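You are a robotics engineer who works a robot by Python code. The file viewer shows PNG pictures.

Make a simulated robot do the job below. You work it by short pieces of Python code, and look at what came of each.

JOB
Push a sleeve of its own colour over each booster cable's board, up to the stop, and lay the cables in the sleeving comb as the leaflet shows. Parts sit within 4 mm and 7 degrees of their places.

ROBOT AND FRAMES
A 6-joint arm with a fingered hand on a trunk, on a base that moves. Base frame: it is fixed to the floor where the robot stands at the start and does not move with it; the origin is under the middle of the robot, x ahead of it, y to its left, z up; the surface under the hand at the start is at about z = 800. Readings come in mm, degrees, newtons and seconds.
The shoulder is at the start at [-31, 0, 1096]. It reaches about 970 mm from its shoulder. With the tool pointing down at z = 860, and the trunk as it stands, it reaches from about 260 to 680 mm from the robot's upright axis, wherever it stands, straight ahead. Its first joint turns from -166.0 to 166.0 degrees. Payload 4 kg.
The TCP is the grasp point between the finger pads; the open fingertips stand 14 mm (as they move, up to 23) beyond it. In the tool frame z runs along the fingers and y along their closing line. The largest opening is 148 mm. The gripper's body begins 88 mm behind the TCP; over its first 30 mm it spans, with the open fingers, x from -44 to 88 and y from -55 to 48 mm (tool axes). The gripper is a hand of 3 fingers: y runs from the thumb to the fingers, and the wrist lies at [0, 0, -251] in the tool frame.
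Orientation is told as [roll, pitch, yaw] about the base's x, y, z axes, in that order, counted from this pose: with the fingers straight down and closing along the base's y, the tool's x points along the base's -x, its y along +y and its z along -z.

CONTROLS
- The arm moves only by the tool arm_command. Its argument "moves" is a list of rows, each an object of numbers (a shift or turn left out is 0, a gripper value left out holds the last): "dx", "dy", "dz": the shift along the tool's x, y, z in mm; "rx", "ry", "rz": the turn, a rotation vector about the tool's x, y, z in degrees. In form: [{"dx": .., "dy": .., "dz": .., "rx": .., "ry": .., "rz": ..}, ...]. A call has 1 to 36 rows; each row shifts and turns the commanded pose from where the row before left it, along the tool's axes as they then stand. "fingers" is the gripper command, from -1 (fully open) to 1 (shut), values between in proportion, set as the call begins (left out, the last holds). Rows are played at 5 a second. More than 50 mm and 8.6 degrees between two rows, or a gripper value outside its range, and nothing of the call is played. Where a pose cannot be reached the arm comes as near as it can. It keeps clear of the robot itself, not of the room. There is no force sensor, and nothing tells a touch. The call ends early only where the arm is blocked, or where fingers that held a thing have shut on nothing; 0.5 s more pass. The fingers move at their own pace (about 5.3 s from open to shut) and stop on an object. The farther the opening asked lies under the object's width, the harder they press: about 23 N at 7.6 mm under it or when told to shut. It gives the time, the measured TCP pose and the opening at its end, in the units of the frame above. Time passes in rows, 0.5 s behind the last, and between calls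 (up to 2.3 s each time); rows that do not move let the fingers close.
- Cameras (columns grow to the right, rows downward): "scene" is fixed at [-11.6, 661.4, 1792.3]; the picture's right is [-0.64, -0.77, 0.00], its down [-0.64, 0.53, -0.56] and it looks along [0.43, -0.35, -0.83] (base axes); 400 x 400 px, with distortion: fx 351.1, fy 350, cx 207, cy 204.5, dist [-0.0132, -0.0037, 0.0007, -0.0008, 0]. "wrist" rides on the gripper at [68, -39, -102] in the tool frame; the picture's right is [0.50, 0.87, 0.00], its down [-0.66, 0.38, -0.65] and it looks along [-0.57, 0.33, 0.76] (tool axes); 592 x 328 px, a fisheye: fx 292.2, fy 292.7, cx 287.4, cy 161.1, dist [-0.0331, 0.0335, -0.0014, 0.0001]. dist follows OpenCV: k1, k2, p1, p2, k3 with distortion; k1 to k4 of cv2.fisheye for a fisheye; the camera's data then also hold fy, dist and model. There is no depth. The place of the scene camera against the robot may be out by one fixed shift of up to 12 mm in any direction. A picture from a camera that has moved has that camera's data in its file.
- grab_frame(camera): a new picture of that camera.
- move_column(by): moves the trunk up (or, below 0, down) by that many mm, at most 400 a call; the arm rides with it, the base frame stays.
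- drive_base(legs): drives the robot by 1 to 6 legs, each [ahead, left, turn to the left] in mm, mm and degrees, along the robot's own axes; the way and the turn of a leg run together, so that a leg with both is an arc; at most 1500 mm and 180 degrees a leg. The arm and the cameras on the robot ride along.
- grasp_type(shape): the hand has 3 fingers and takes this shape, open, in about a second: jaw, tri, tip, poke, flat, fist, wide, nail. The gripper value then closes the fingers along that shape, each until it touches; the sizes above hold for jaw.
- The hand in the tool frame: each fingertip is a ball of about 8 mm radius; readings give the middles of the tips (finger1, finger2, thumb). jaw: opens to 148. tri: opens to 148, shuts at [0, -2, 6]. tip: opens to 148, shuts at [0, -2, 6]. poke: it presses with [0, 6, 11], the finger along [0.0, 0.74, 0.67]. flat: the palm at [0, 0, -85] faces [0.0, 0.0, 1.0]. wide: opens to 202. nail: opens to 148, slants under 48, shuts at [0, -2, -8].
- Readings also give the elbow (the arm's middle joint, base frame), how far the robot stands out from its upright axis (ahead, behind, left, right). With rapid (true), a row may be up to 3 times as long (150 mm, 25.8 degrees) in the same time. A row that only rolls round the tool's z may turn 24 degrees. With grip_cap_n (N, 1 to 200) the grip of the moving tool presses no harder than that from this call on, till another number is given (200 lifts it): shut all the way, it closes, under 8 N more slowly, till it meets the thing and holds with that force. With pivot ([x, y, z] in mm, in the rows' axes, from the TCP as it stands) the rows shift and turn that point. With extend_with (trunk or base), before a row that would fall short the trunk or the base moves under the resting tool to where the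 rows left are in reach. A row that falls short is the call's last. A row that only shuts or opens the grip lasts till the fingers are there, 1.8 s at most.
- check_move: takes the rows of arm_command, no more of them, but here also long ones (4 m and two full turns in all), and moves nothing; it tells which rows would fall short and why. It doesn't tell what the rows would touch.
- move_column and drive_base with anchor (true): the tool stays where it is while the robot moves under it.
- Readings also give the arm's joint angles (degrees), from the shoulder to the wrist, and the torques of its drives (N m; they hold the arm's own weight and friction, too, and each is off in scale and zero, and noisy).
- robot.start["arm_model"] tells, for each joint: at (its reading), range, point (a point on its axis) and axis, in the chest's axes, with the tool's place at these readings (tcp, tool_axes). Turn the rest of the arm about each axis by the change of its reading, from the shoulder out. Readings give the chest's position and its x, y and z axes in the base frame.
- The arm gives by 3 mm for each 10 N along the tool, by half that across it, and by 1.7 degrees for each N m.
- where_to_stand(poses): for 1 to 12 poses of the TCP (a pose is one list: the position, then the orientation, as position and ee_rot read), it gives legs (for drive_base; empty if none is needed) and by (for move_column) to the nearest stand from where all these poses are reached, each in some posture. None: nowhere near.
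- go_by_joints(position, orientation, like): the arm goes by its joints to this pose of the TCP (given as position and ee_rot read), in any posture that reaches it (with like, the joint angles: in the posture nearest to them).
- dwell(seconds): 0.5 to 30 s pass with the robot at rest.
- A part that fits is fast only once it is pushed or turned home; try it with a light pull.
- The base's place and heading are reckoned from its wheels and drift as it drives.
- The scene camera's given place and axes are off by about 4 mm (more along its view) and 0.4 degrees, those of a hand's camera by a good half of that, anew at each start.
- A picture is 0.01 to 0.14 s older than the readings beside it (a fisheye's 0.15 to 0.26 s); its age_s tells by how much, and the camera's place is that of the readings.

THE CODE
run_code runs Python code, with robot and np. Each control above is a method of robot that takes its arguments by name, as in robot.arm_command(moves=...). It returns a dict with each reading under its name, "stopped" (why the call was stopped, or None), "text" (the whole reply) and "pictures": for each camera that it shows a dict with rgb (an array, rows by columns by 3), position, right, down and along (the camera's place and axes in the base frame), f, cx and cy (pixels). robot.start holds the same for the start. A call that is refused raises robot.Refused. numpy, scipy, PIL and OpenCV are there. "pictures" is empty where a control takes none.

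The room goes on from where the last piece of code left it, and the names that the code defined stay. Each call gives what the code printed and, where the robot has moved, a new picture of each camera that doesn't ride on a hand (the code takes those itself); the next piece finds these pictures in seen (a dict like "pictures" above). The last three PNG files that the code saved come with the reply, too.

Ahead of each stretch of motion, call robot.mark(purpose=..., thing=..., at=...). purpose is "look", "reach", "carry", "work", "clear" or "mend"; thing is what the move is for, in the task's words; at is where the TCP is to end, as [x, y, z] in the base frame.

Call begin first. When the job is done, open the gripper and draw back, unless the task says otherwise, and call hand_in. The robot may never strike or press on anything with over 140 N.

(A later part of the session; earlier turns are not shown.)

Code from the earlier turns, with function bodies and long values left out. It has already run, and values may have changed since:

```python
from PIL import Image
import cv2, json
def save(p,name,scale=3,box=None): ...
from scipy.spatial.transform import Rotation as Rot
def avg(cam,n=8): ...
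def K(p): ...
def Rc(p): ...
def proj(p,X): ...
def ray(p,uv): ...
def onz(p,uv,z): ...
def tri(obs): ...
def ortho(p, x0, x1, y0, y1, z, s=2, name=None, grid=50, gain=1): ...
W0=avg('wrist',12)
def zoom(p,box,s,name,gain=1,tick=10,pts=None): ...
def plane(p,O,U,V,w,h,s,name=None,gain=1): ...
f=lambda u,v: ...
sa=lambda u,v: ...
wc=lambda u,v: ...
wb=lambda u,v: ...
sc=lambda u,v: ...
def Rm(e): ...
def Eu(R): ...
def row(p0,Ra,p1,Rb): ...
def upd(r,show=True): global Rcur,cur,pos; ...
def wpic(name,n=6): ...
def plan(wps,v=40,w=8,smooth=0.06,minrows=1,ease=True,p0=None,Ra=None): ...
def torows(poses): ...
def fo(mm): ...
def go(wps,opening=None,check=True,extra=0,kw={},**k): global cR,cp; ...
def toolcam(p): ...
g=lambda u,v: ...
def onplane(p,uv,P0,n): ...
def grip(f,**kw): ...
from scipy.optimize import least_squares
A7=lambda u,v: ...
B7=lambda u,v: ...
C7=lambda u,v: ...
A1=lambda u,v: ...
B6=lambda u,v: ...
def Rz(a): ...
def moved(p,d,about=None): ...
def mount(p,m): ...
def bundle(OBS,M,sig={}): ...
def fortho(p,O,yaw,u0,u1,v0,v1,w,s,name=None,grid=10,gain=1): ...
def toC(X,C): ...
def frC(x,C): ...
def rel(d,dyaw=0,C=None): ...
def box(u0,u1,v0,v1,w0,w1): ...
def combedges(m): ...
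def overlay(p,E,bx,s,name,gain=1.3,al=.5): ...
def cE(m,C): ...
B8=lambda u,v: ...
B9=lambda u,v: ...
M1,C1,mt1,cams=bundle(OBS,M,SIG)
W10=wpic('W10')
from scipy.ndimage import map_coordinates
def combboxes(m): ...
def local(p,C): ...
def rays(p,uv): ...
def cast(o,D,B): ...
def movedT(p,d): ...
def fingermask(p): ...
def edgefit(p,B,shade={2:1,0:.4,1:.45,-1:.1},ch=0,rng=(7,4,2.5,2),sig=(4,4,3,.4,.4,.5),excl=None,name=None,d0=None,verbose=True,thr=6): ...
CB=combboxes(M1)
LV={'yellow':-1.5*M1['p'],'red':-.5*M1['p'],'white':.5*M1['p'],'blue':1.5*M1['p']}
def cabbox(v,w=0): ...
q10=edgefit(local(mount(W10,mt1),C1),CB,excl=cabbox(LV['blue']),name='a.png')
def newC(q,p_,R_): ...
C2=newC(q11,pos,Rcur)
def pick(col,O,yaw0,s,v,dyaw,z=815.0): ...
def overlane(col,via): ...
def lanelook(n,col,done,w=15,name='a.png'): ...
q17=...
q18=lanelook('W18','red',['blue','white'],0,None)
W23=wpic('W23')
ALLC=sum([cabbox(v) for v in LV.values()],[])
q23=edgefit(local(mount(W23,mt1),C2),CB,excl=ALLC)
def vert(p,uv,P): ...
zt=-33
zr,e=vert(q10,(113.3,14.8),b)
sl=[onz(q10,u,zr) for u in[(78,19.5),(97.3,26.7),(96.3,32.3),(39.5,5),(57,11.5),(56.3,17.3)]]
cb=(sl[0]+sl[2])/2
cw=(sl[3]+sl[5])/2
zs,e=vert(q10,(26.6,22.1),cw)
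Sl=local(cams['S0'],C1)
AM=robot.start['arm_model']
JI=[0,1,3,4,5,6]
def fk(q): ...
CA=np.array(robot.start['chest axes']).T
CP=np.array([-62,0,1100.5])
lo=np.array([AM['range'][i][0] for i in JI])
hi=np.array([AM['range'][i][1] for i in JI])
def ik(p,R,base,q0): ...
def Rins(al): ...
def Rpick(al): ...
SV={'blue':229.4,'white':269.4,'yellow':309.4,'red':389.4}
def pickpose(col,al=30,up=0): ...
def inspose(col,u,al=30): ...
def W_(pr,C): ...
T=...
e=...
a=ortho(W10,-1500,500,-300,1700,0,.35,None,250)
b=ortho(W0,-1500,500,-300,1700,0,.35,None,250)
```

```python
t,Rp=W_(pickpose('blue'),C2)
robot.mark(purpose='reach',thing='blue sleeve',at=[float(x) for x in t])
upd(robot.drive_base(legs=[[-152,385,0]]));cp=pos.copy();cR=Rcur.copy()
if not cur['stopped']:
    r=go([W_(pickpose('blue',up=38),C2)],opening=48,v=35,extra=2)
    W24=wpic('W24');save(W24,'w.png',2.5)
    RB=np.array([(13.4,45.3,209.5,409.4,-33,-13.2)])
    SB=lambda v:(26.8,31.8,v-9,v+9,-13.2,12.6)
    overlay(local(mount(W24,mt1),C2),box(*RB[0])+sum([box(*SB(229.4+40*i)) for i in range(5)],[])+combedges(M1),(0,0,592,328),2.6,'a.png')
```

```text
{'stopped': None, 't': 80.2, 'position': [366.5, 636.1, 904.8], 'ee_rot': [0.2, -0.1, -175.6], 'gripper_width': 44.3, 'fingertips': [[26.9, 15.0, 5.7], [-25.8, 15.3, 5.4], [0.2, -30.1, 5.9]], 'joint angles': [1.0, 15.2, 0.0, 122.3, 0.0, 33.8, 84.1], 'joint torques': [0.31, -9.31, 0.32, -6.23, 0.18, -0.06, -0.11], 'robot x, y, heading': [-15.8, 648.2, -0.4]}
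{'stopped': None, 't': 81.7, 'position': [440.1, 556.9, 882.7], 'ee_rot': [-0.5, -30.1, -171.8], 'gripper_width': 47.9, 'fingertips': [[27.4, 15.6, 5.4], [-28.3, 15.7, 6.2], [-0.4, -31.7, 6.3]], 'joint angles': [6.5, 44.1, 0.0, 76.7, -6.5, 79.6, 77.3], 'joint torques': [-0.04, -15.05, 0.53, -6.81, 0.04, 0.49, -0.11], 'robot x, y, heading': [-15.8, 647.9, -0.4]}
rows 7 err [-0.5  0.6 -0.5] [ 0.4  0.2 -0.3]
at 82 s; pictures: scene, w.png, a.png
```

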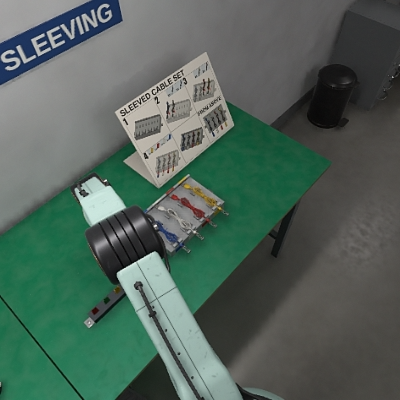

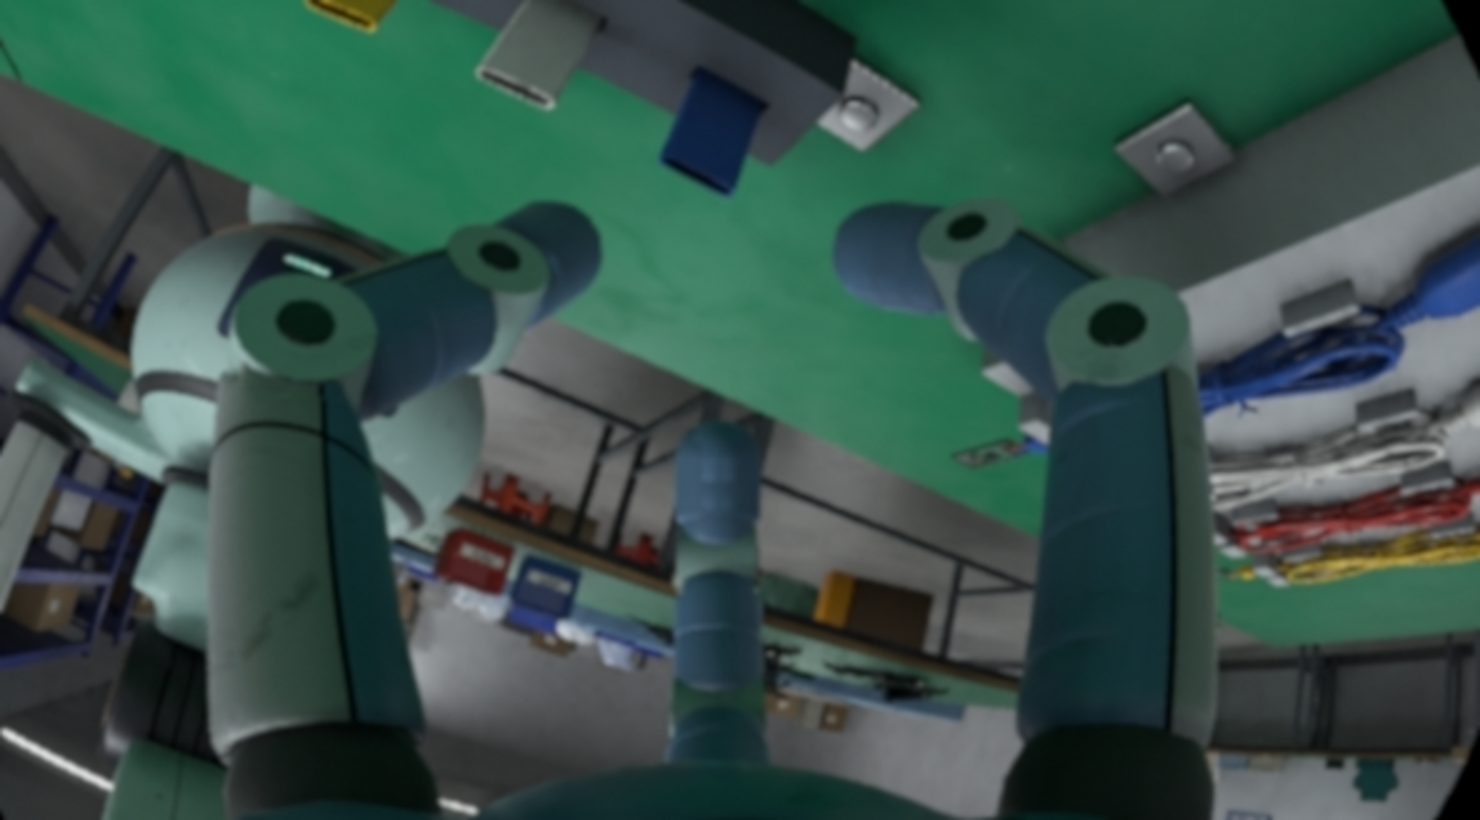

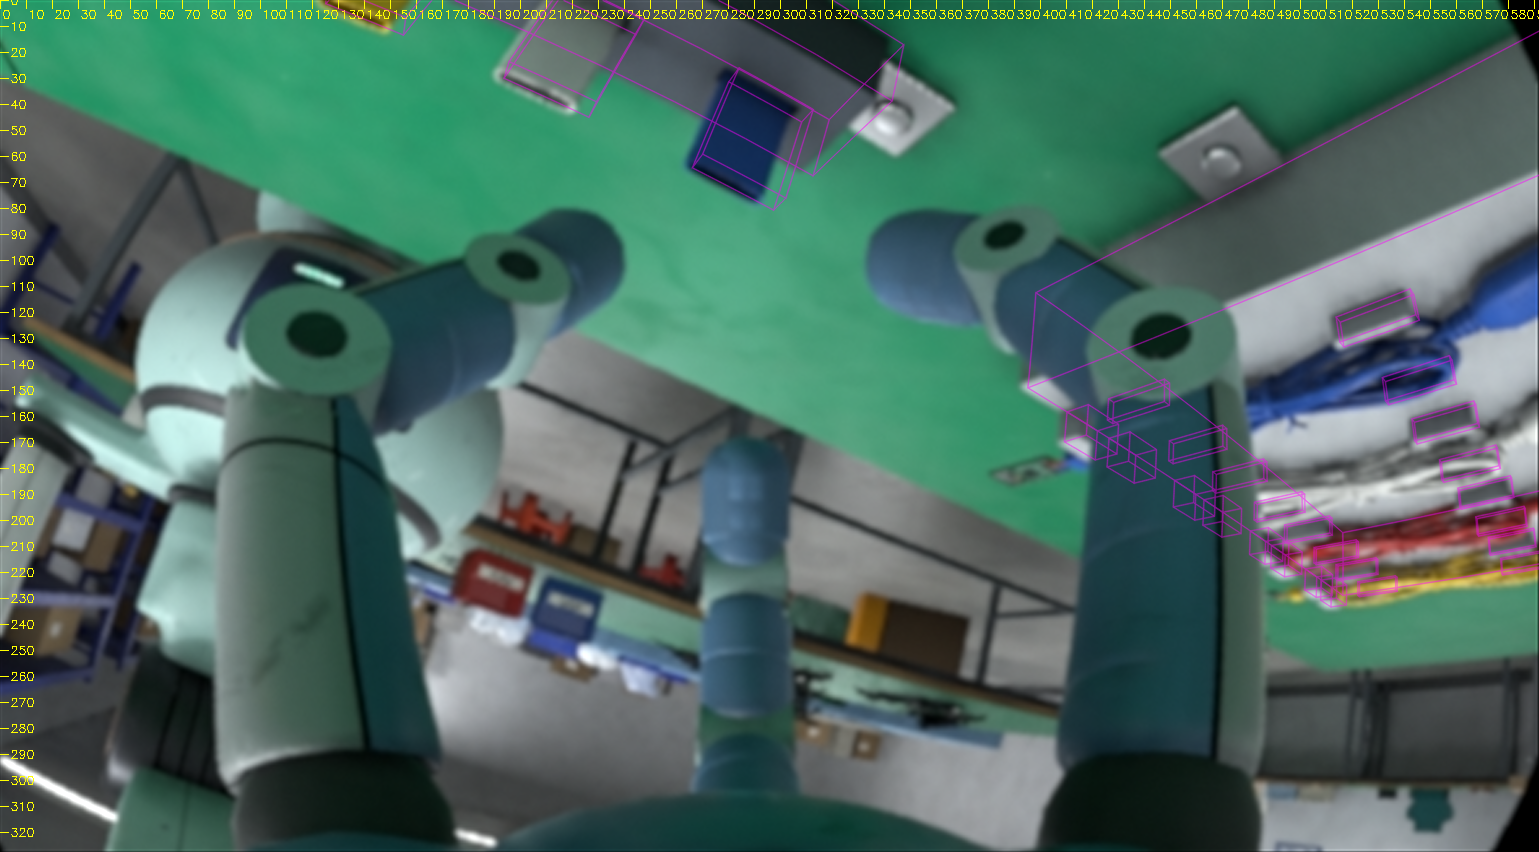

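```python
zoom(W24,(170,0,380,90),7.3,'a.png',1.8);zoom(W24,(370,0,592,200),6,'b.png',1.5)
```

```text
at 82 s; pictures: a.png, b.png
```

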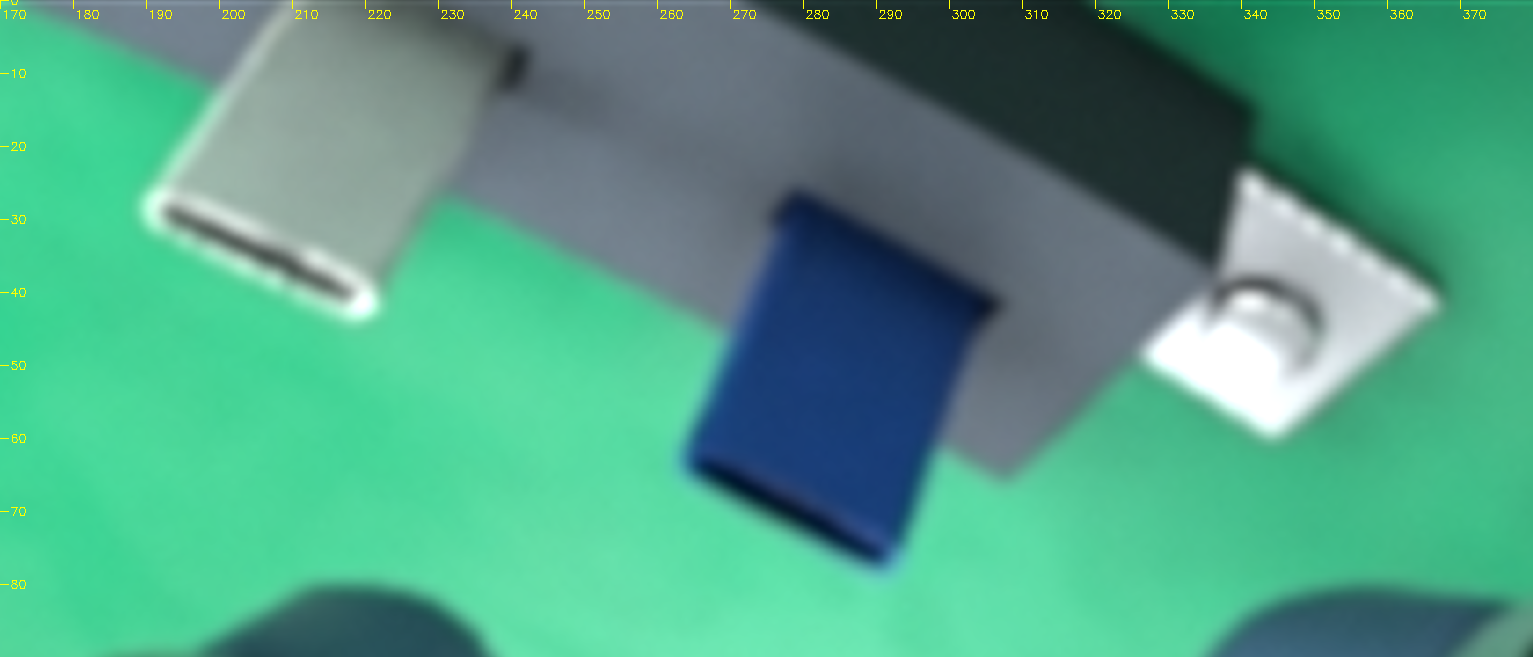

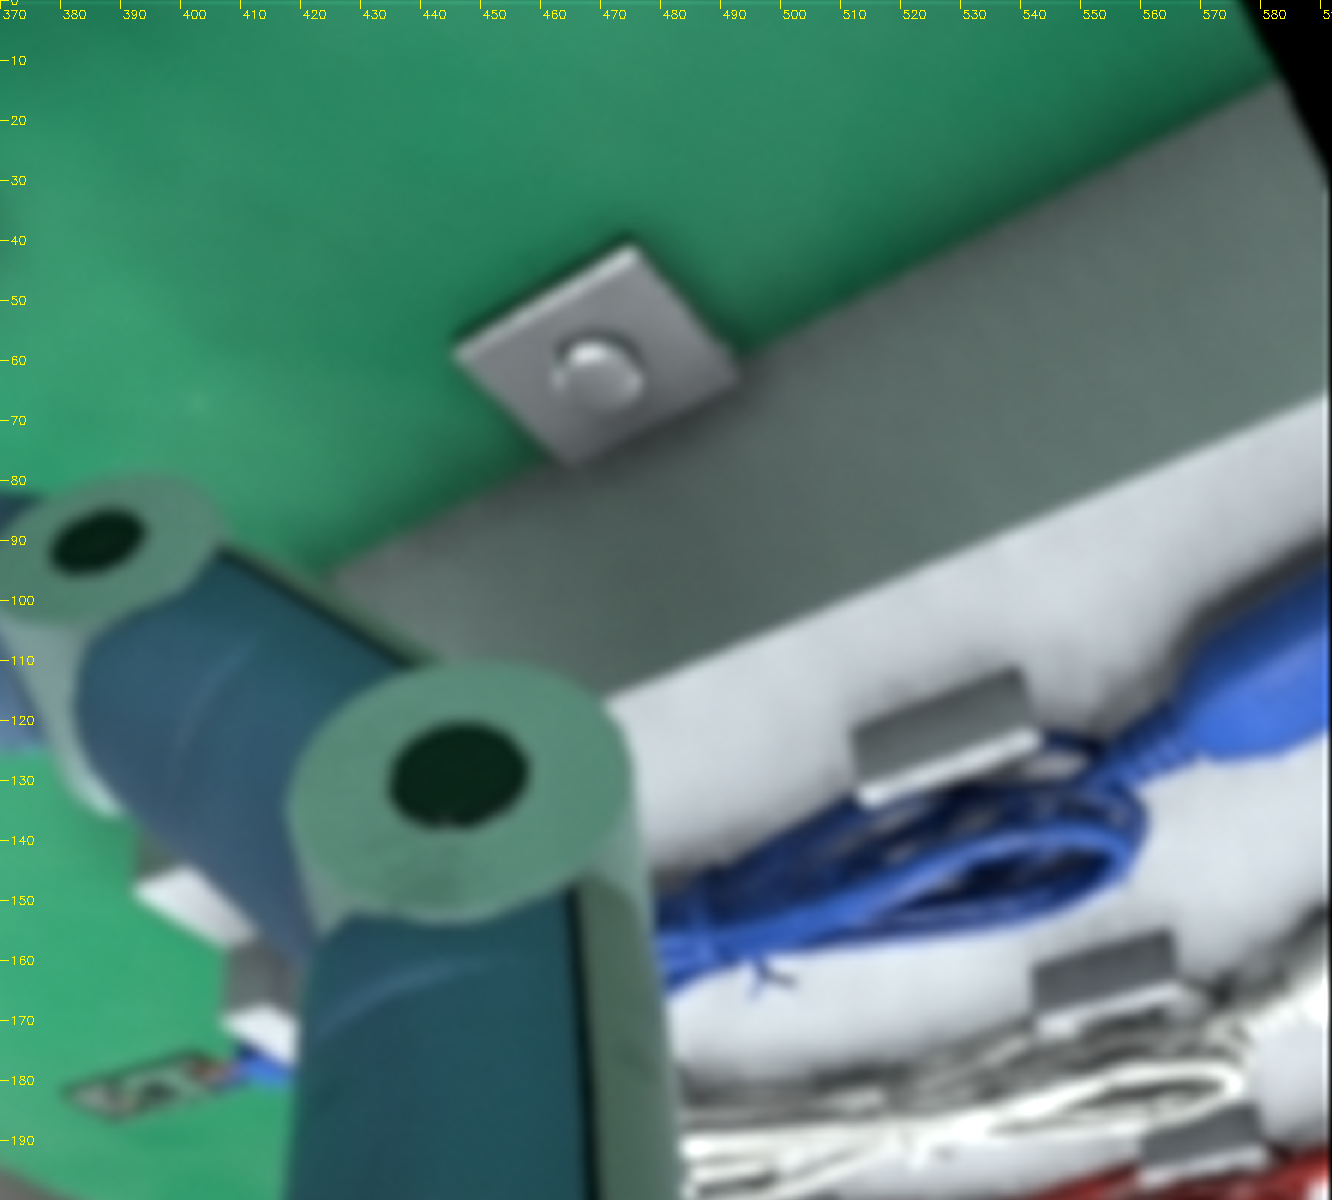

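```python
A24=lambda u,v:(170+u/7.3,v/7.3);B24=lambda u,v:(370+u/6,v/6)
def lbundle(obs,free,fixed,camsL,sig):
    keys=list(free);pn=[n for n in camsL if n in sig];code=[compile(o[1],'','eval') for o in obs];ti=[i for i,c in enumerate(code) if 't' in c.co_names];nk=len(keys)
    x0=np.r_[[free[k] for k in keys],np.zeros(6*len(pn)),np.full(len(ti),150.)]
    def un(x):
        cs=dict(camsL)
        for i,n in enumerate(pn):cs[n]=movedT(camsL[n],x[nk+6*i:nk+6*i+6])
        return {**fixed,**dict(zip(keys,x))},cs,dict(zip(ti,x[nk+6*len(pn):]))
    def res(x):
        m,cs,ts=un(x)
        return np.concatenate([(proj(cs[o[0]],np.array(eval(code[i],{},{**m,'t':ts.get(i,0)}),float))-o[2])/.35 for i,o in enumerate(obs)]+[(x[:nk]-x0[:nk])/10]+[x[nk+6*i:nk+6*i+6]/np.array(sig[n]) for i,n in enumerate(pn)])
    s=least_squares(res,x0,loss='soft_l1',f_scale=2);m,cs,_=un(s.x);e=s.fun[:2*len(obs)].reshape(-1,2)*.35
    print({k:round(float(m[k]),2) for k in keys},'rms',np.sqrt((e**2).mean()).round(2))
    for i,n in enumerate(pn):print(n,s.x[nk+6*i:nk+6*i+6].round(2),cs[n]['tcp'].round(1),Eu(cs[n]['R']).round(2))
    for o,ee in zip(obs,e):
        if np.abs(ee).max()>.9:print(o[:2],ee.round(1))
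    return m,cs
O2=[('W24',e,A24(*c)) for e,c in [('ru+rh,rv,-H',(1260,105)),('ru+rh,rv,rw',(1220,272)),('ru-rh,rv,rw',(1006,485)),('ru+rh,t,rw',(770,6)),('ru-rh,t,rw',(40,6)),('ru-rh,t,rw',(600,272)),('ru+rh,t,-H',(1095,8)),('ru+st,s0+sh,rw',(792,187)),('ru+st,s0-sh,rw',(1006,302)),('ru+st,s0+sp-sh,rw',(531,50)),('ru,s0,sz',(789,512)),('ru,s0+sp,sz',(259,254)),('ru,rv-11.4,sw',(1265,325))]]
O2+=[('W24',e,B24(*c)) for e,c in [('su,sv,sw',(598,373)),('t,Wd,0',(620,696)),('t,Wd,0',(1320,395)),('t,Wd,-H',(380,545)),('t,Wd,-H',(1250,95)),('uc0,1.5*p+vf+tf+of,0',(848,730)),('uc1,1.5*p+vf+tf+of,0',(1018,663)),('uc0,1.5*p+vf+tf+of,hf',(856,796)),('uc1,1.5*p+vf+tf+of,hf',(1034,727)),('uc0,.5*p+vf+tf+of,0',(1030,968)),('uc1,.5*p+vf+tf+of,0',(1172,927)),('0,1.5*p+vb,hb',(131,888)),('0,1.5*p-g,hb',(221,1021))]]
O2+=[('W10',e,c) for e,c in [('ru+rh,rv,-H',(125,8.3)),('ru+rh,rv,rw',(113.3,14.8)),('ru-rh,rv,rw',(104,52.3)),('ru+st,s0+sh,rw',(78,19.5)),('ru+st,s0-sh,rw',(97.3,26.7)),('ru-st,s0-sh,rw',(96.3,32.3)),('ru+st,s0+sp+sh,rw',(39.5,5)),('ru+st,s0+sp-sh,rw',(57,11.5)),('ru,s0,sz',(68.2,37.7)),('ru,s0+sp,sz',(26.6,22.1)),('ru,rv-11.4,sw',(130.5,32))]]
m2,cs=lbundle(O2,dict(ru=29.3,rh=16,rv=209.5,rw=-13.2,st=2.5,sh=9.4,s0=229.4,sp=40,sz=12.6),M1,{'W24':local(mount(W24,mt1),C2),'W10':q10},{'W24':(8,8,3,.5,.5,1),'W10':(.3,.3,.3,.1,.1,.1)})
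q24=cs['W24'];print('cmd',toC(cp,C2),Eu(Rz(C2[3]).T@cR))
ims=[ortho(q,-50,15,75,105,7,10,None,5,1.5) for q in (q10,q17,q18,q23,q24)];Image.fromarray(np.hstack(ims)).save('a.png')
```

```text
{'ru': 29.44, 'rh': 15.88, 'rv': 208.48, 'rw': -12.94, 'st': 2.31, 'sh': 9.13, 's0': 228.02, 'sp': 39.67, 'sz': 13.15} rms 3.54
W24 [ 0.83 -4.21 -1.11  0.07  0.67  0.07] [ 32.7 213.9  47.7] [  -0.58  -30.77 -179.91]
W10 [-0.14 -0.31 -0.18 -0.2   0.02  0.08] [65.5 80.8 80.1] [   2.49    0.51 -179.41]
('W24', 'ru+rh,rv,-H') [0.3 0.9]
('W24', 'ru,rv-11.4,sw') [-0.6 -1.8]
('W24', 'su,sv,sw') [-0.6 -1.8]
('W24', 'uc0,1.5*p+vf+tf+of,hf') [-0.5 -1.5]
('W24', '0,1.5*p+vb,hb') [13.3 20.8]
('W24', '0,1.5*p-g,hb') [15.1  8.5]
cmd [ 32.3        217.4         49.29615242] [  0. -30. 180.]
at 82 s; pictures: a.png
```

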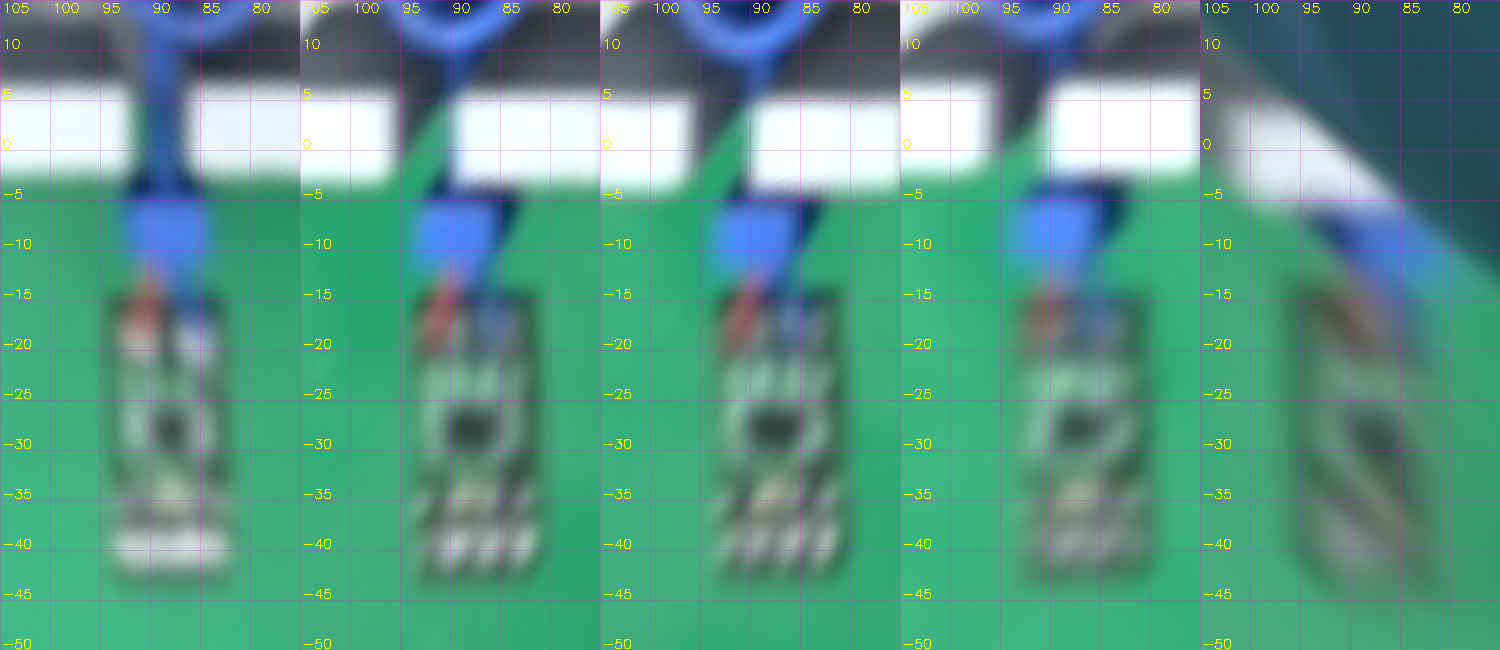

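```python
O2=[(a,{'0,1.5*p+vb,hb':'0,Wd,0','0,1.5*p-g,hb':'0,1.5*p+vb,hb'}.get(b,b),c) for a,b,c in O2 if not b.endswith('sw')]
m2,cs=lbundle(O2,dict(ru=29.3,rh=16,rv=209.5,rw=-13.2,st=2.5,sh=9.4,s0=229.4,sp=40,sz=12.6),M1,{'W24':local(mount(W24,mt1),C2),'W10':q10},{'W24':(8,8,3,.5,.5,1),'W10':(.3,.3,.3,.1,.1,.1)})
q24=cs['W24'];C3=newC(q24,(pos+cp)/2,Rcur);print(C3)
a=ortho(q24,10,50,205,285,m2['sz'],14,'a.png',5,1.8)
T=toolcam(mount(W24,mt1))
def sphere(T,c,r):
    d=c-T['position'];L=np.linalg.norm(d);d/=L;e1=np.cross(d,[0,0,1.]);e1/=np.linalg.norm(e1);e2=np.cross(d,e1)
    P=[c+r*L/np.sqrt(L*L-r*r)*(np.cos(t)*e1+np.sin(t)*e2) for t in np.linspace(0,2*np.pi,25)];return list(zip(P[:-1],P[1:]))
overlay(T,sum([sphere(T,np.array([32.1*np.cos(a),32.1*np.sin(a),6]),8.2) for a in np.radians([30,150,270])],[]),(170,60,400,240),6,'b.png',1.6,.8)
```

```text
{'ru': 29.84, 'rh': 15.87, 'rv': 209.57, 'rw': -12.78, 'st': 2.3, 'sh': 9.14, 's0': 229.0, 'sp': 39.77, 'sz': 13.46} rms 0.38
W24 [ 1.11 -3.31 -0.67  0.24  0.34 -0.16] [ 33.  214.8  48.1] [ -0.78 -30.44 179.95]
W10 [ 0.1   0.16 -0.06 -0.05 -0.01 -0.02] [65.8 81.3 80.2] [   2.34    0.55 -179.51]
('W24', 't,Wd,-H') [0.3 1.1]
('W24', 'uc0,1.5*p+vf+tf+of,hf') [-0.1 -1.5]
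[439.06588652 339.30620914 834.79628299   8.38884472]
at 82 s; pictures: a.png, b.png
```

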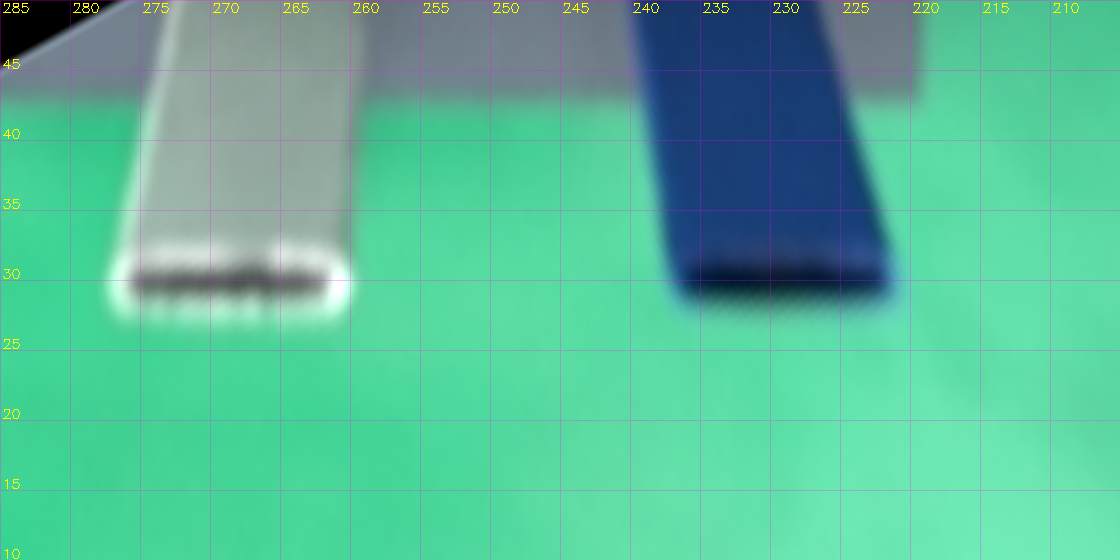

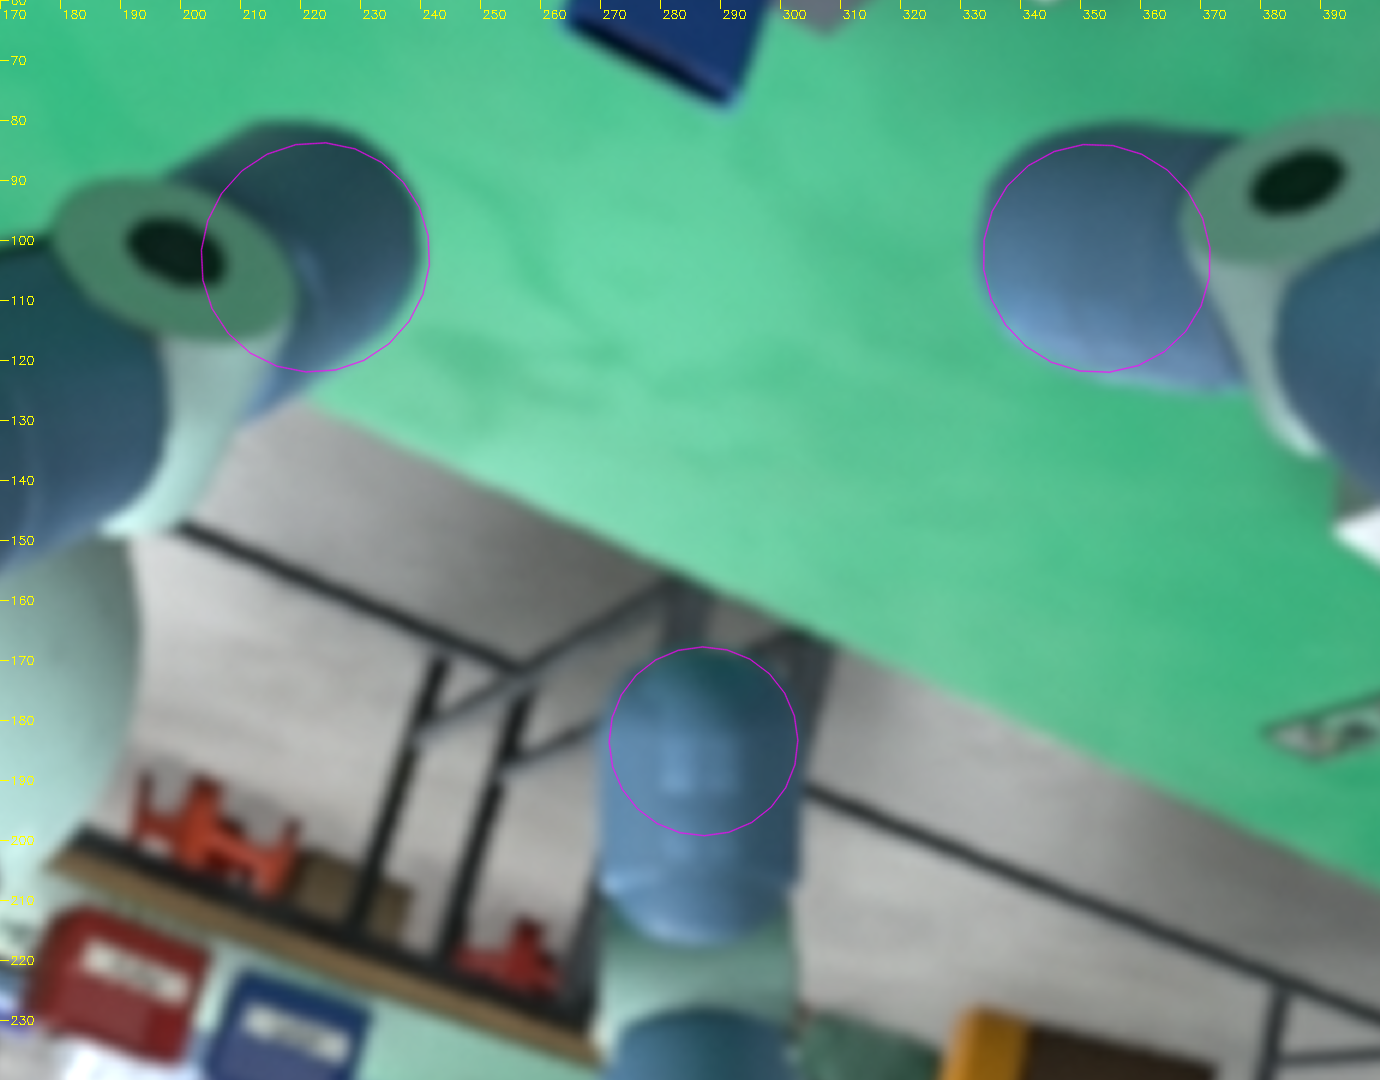

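```python
SV={'blue':229.0,'white':268.9,'yellow':308.8,'red':388.6};RU=29.84;SZ=13.4
RB=np.array([(RU-15.87,RU+15.87,209.5,408.5,-33,-12.8)]);SB=lambda v:(RU-2,RU+2,v-8.25,v+8.25,-12.8,SZ)
def pickpose(col,al=30,up=0): R=Rpick(al);return np.array([RU,SV[col],SZ-6.5+up])-R@[0,-11.5,6],R
d=pickpose('blue')[0]-q24['tcp'];print(d)
r=go([rel([d[0],d[1],-15],0,C3),rel(d,0,C3)],opening=42,v=10,extra=2)
W25=wpic('W25')
RE=box(*RB[0])+sum([box(*SB(229+39.9*i)) for i in range(5)],[])
SX=[(RU-3,RU+3,229+39.9*i-10,229+39.9*i+10,-12.8,SZ+1) for i in range(5)]+[(RU-14,RU+14,187,209,-33,-29),(RU-14,RU+14,409,432,-33,-29)]
def rackfit(W,name=None,**k): return edgefit(local(mount(W,mt1),C3),RB,shade={-1:1,2:.55,0:.1,1:.1},ch=1,excl=SX,sig=(2,2,1.5,.3,.3,.3),name=name,thr=3,**k)
q25=rackfit(W25)
overlay(q25,RE,(150,20,420,200),5.5,'a.png',1.8);zoom(W25,(150,20,420,200),5.5,'b.png',1.8)
```

```text
[ -0.14045132   2.72620093 -36.04773825]
{'stopped': None, 't': 83.1, 'position': [439.0, 559.9, 846.6], 'ee_rot': [-0.2, -30.0, -171.7], 'gripper_width': 41.6, 'fingertips': [[25.7, 13.5, 6.5], [-25.6, 13.4, 5.9], [0.1, -30.0, 6.1]], 'joint angles': [6.1, 47.4, 0.0, 76.8, -6.5, 76.2, 78.1], 'joint torques': [0.33, -15.47, 0.51, -6.65, 0.15, 0.47, -0.16], 'robot x, y, heading': [-15.7, 647.9, -0.4]}
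rows 7 err [-1.1  0.9 -0.5] [ 0.2  0.  -0. ]
edgefit n 51 mad 0.01 d [-0.6  -1.58 -2.02  0.23  0.8   0.06] tcp [ 31.5 216.7   9.8] rot [  -0.47  -30.8  -179.9 ]
at 83 s; pictures: scene, a.png, b.png
```

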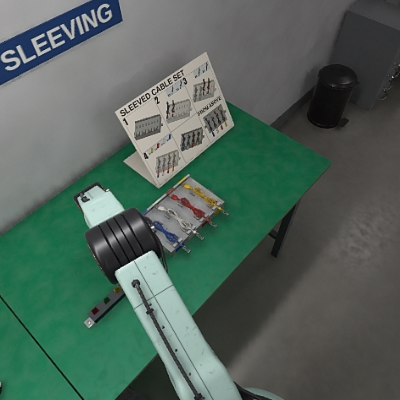

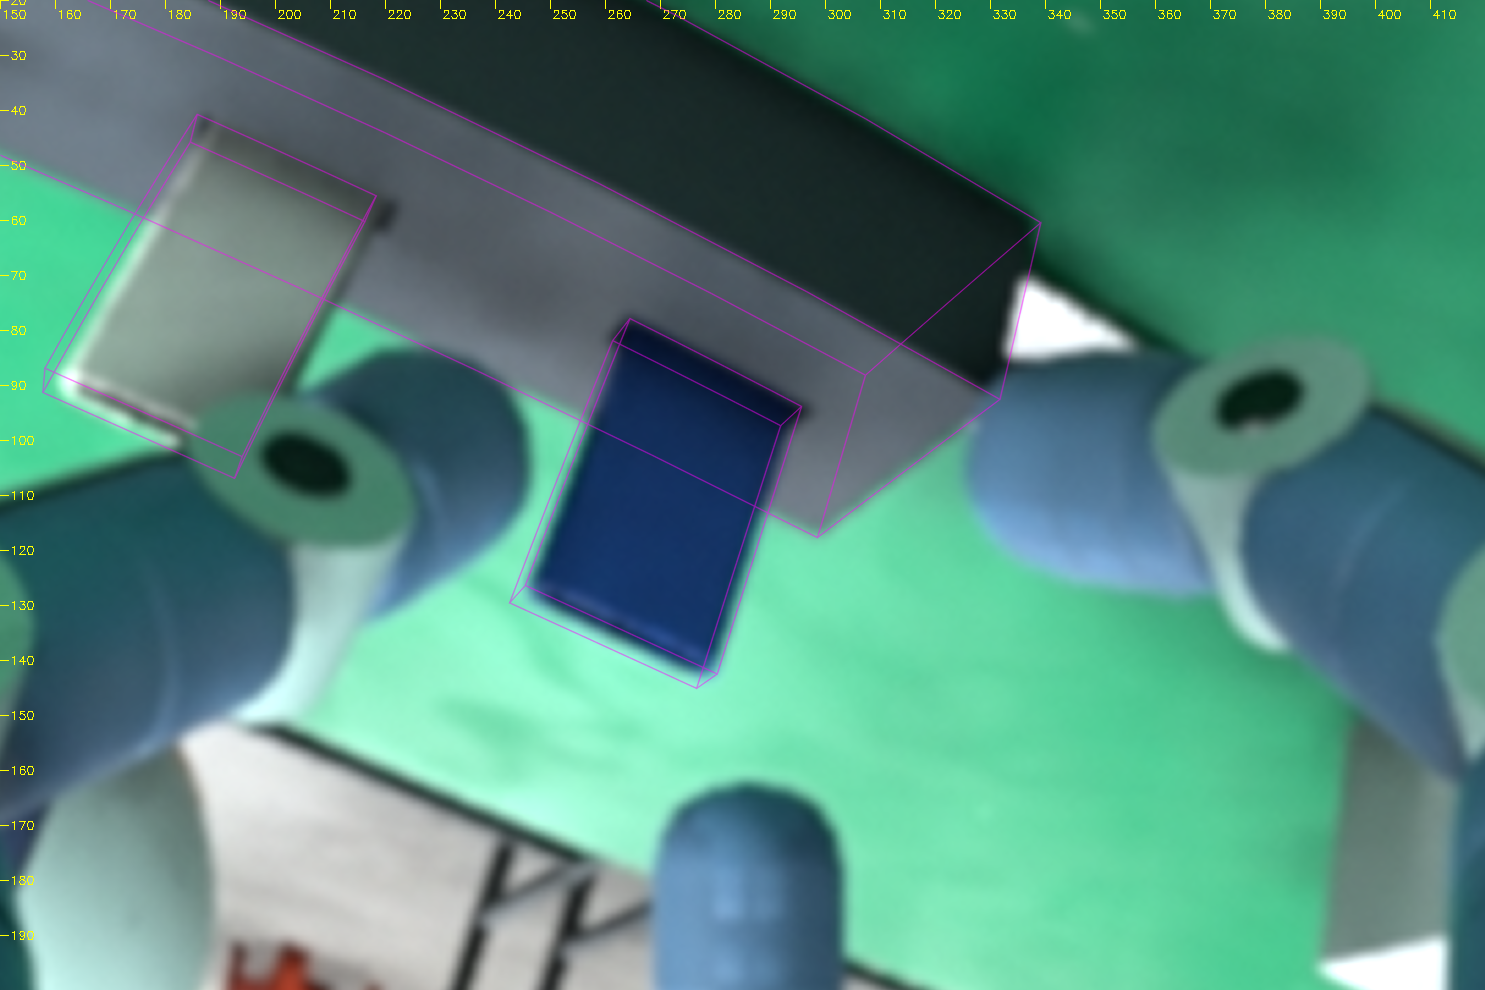

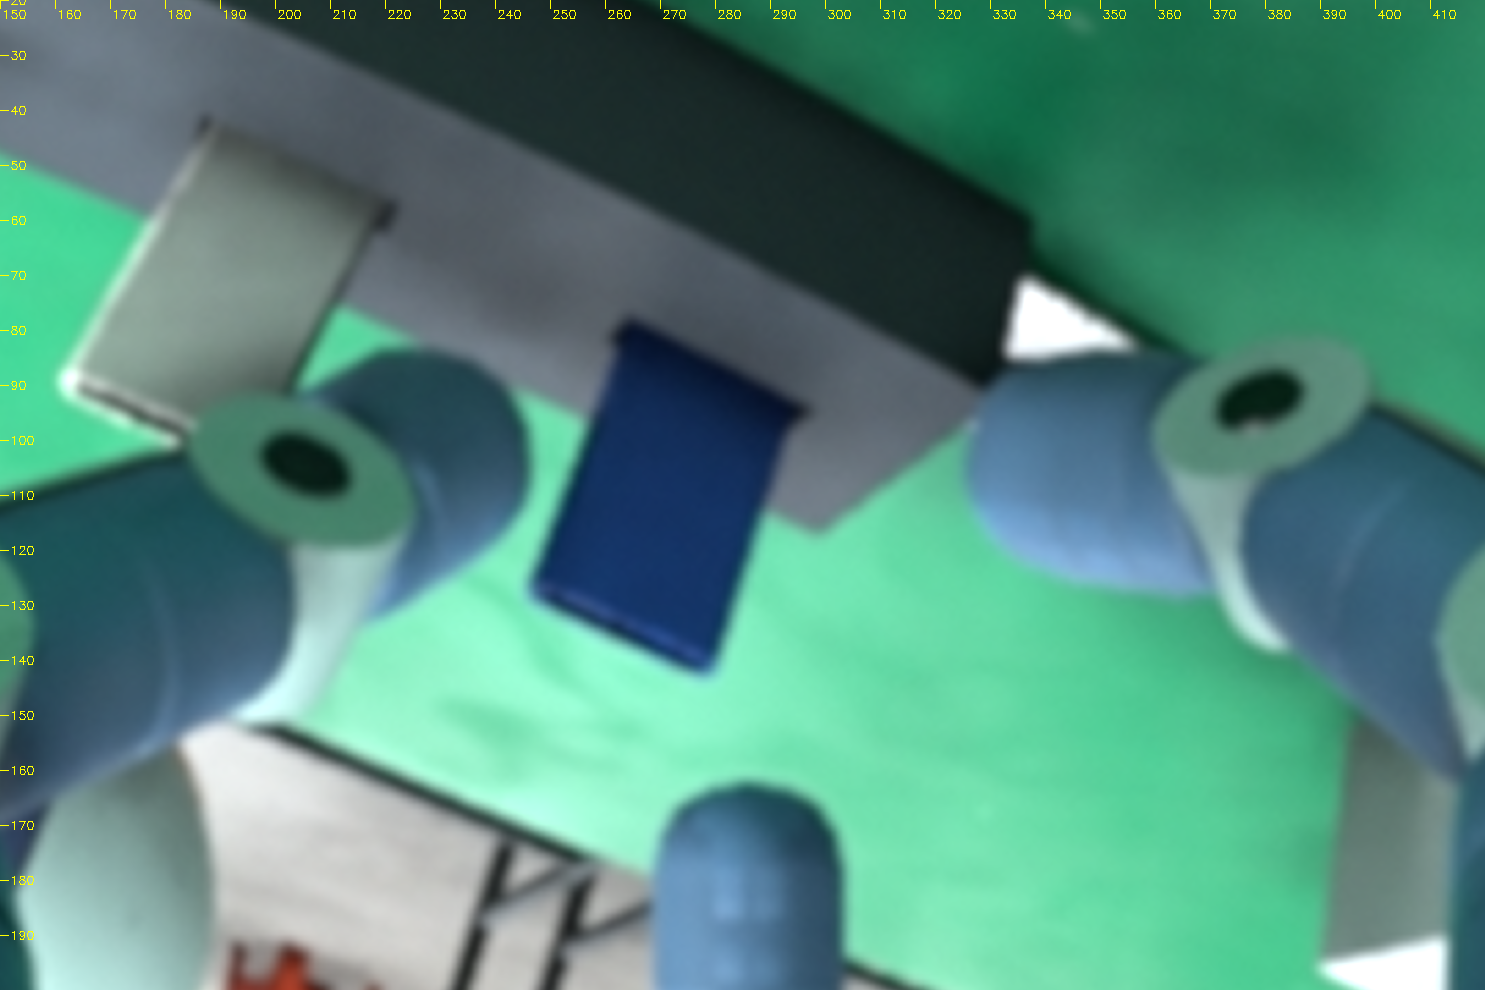

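```python
def epts(B,step=4):
    X=[];Tn=[]
    for b in B:
        for a,c in box(*b):
            a=np.array(a,float);c=np.array(c,float);L=np.linalg.norm(c-a)
            if L<6:continue
            n=max(1,int(L/step))
            for t in (np.arange(n)+.5)/n:X.append(a+t*(c-a));Tn.append((c-a)/L)
    return np.array(X),np.array(Tn)
def collect(q,G,rg,fm):
    B,shade,ch,excl,thr=G;X,Tn=epts(B);I=q['rgb']@np.asarray(ch,float)
    o=q['position'];D=X-o;L=np.linalg.norm(D,axis=1);D/=L[:,None]
    uv=proj(q,X);tt=proj(q,X+Tn*.5)-uv;tt/=np.linalg.norm(tt,axis=1,keepdims=True);nn=np.c_[-tt[:,1],tt[:,0]]
    ok=(uv[:,0]>4)&(uv[:,0]<585)&(uv[:,1]>4)&(uv[:,1]<300)&(D@q['along']>.45)&(cast(o,D,B)[0]>L-.3)
    if excl is not None: ok&=cast(o,D,np.array(excl,float))[0]>L+3
    ix=np.where(ok)[0];ix=ix[fm[uv[ix,1].astype(int),uv[ix,0].astype(int)]==0]
    if len(ix)==0:return np.zeros((0,3)),np.zeros((0,2)),np.zeros((0,2))
    sh=lambda k:np.array([shade[f] for f in cast(o,rays(q,uv[ix]+k*nn[ix]),B)[1]])
    pol=sh(.7)-sh(-.7);keep=(np.abs(pol)>.4)&(np.abs(sh(2.5)-sh(.7))<.1)&(np.abs(sh(-2.5)-sh(-.7))<.1);ix=ix[keep];pol=np.sign(pol[keep])
    if len(ix)==0:return np.zeros((0,3)),np.zeros((0,2)),np.zeros((0,2))
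    s=np.arange(-rg-1,rg+1.01,.125);Pn=uv[ix,None]+s[None,:,None]*nn[ix,None]
    pr=map_coordinates(I,[Pn[...,1],Pn[...,0]],order=3,mode='nearest');Gd=(pr[:,16:]-pr[:,:-16])/2*pol[:,None];s=s[8:-8]
    j=Gd.argmax(1);keep=(j>0)&(j<len(s)-1)&(Gd.max(1)>thr);ix=ix[keep]
    return X[ix],uv[ix]+s[j[keep],None]*nn[ix],nn[ix]
GC=(CB,{2:1,0:.4,1:.45,-1:.1},[1,0,0],ALLC,6)
GR=lambda:(RB,{-1:1,2:.55,0:.1,1:.1},[0,1,0],SX,3)
def fit2(p,Gs,pts=[],sig=(2,2,1.5,.3,.3,.3),rng=(6,4,2.5,2),name=None,verbose=True):
    fm=fingermask(p);d=np.zeros(6)
    for rg in rng:
        q=movedT(p,d);c=[collect(q,G,rg,fm) for G in Gs];X,tg,nn=[np.vstack([x[i] for x in c]) for i in range(3)]
        def fn(d):
            q=movedT(p,d);return np.concatenate([((proj(q,X)-tg)*nn).sum(1)/.8]+[(proj(q,np.array(a,float))-b)/.4 for a,b in pts]+[d/np.array(sig)])
        so=least_squares(fn,d,loss='cauchy' if rg<5 else 'soft_l1',f_scale=1.2);d=so.x;e=so.fun[:len(X)]*.8
    q=movedT(p,d);q['d']=d
    if verbose:print('fit n',[len(x[0]) for x in c],'mad',np.median(np.abs(e)).round(2),'d',d.round(2),'tcp',q['tcp'].round(2),'rot',Eu(q['R']).round(2),'sd',np.sqrt(np.diag(np.linalg.inv(so.jac.T@so.jac))).round(2))
    if name:
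        im=overlay(q,[e_ for G in Gs for b in G[0] for e_ in box(*b)],(0,0,592,328),2.6,None,1.3,.35)
        for t_,e_ in zip(tg,e):cv2.circle(im,tuple(int(round(x*2.6)) for x in t_),2,(255,255,0) if abs(e_)<.7 else (255,0,0),-1)
        Image.fromarray(im).save(name)
    return q
A25=lambda u,v:(150+u/5.5,20+v/5.5)
O3=O2+[('W25',e,A25(*c)) for e,c in [('ru+rh,rv,-H',(1037,220)),('ru-rh,rv,rw',(818,537)),('ru+st,s0+sh,rw',(629,314)),('ru+st,s0-sh,rw',(815,410)),('ru+st,s0+sp+sh,rw',(203,113)),('ru+st,s0+sp-sh,rw',(400,203)),('ru,s0,sz',(621,633)),('ru+rh,t,rw',(300,28)),('ru+rh,t,rw',(950,372)),('ru-rh,t,rw',(20,164)),('ru-rh,t,rw',(450,355)),('ru+rh,t,-H',(700,17)),('0,Wd,0',(1312,965))]]
q25=fit2(local(mount(W25,mt1),C3),[GC,GR()],name='a.png');q24b=fit2(local(mount(W24,mt1),C3),[GC,GR()])
m3,cs=lbundle(O3,{k:m2[k] for k in 'ru rh rv rw st sh s0 sp sz'.split()},M1,{'W24':q24,'W25':local(mount(W25,mt1),C3),'W10':q10},{'W24':(2,2,2,.3,.3,.3),'W25':(2,2,2,.3,.3,.3),'W10':(.3,.3,.3,.1,.1,.1)})
```

```text
fit n [35, 52] mad 0.37 d [ 0.44 -1.08 -0.9   0.05  0.15  0.17] tcp [ 32.56 217.16  10.9 ] rot [  -0.26  -30.15 -179.89] sd [0.36 0.3  0.27 0.11 0.14 0.19]
fit n [48, 32] mad 0.24 d [-0.29 -0.29 -0.2  -0.    0.2   0.21] tcp [ 32.48 214.83  47.7 ] rot [  -0.5   -30.3  -179.98] sd [0.55 0.23 0.38 0.09 0.25 0.14]
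{'ru': 30.09, 'rh': 15.84, 'rv': 209.61, 'rw': -12.22, 'st': 2.25, 'sh': 9.11, 's0': 228.94, 'sp': 39.58, 'sz': 13.92} rms 0.4
W24 [-0.08 -0.21  0.11  0.08  0.01  0.02] [ 32.9 214.6  48.3] [  -0.88  -30.45 -179.98]
W25 [ 0.66 -0.78 -0.3   0.04  0.    0.51] [ 32.8 217.5  11.5] [  -0.25  -30.   -179.55]
W10 [ 0.12  0.27 -0.03 -0.03 -0.01 -0.02] [65.8 81.4 80.3] [   2.32    0.55 -179.51]
('W24', 't,Wd,-H') [0.3 1. ]
('W24', 'uc0,1.5*p+vf+tf+of,hf') [-0.1 -1.5]
('W25', 'ru+rh,t,rw') [-0.3  1.4]
('W25', 'ru+rh,t,-H') [-0.4  1.2]
at 83 s; pictures: a.png
```

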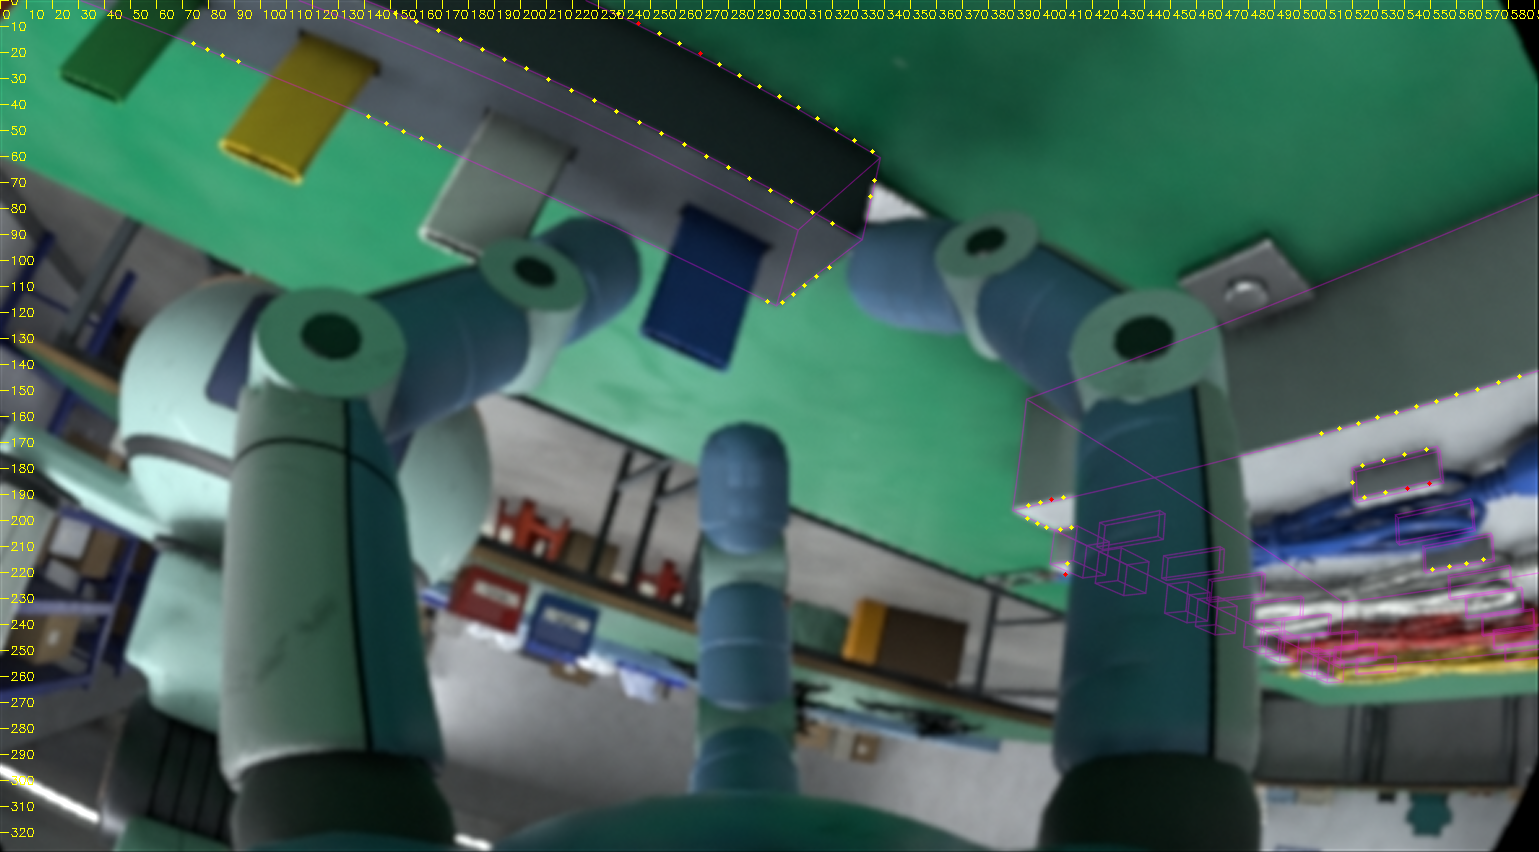

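```python
PICK={'blue':(cp.copy(),cR.copy())}
grip(1,grip_cap_n=12)
W26=wpic('W26');zoom(W26,(150,20,420,200),5.5,'b.png',1.8)
```

```text
{'stopped': None, 't': 85.8, 'position': [440.0, 560.5, 846.2], 'ee_rot': [-0.2, -29.8, -171.7], 'gripper_width': 25.6, 'fingertips': [[22.9, 12.8, 6.5], [-4.9, 2.6, 4.8], [-0.7, -22.0, 4.9]], 'joint angles': [6.2, 47.3, 0.0, 76.9, -6.5, 75.9, 78.1], 'joint torques': [0.57, -15.51, 0.42, -5.9, 0.12, 0.84, -0.17], 'robot x, y, heading': [-15.7, 647.9, -0.4]}
at 86 s; pictures: scene, b.png
```

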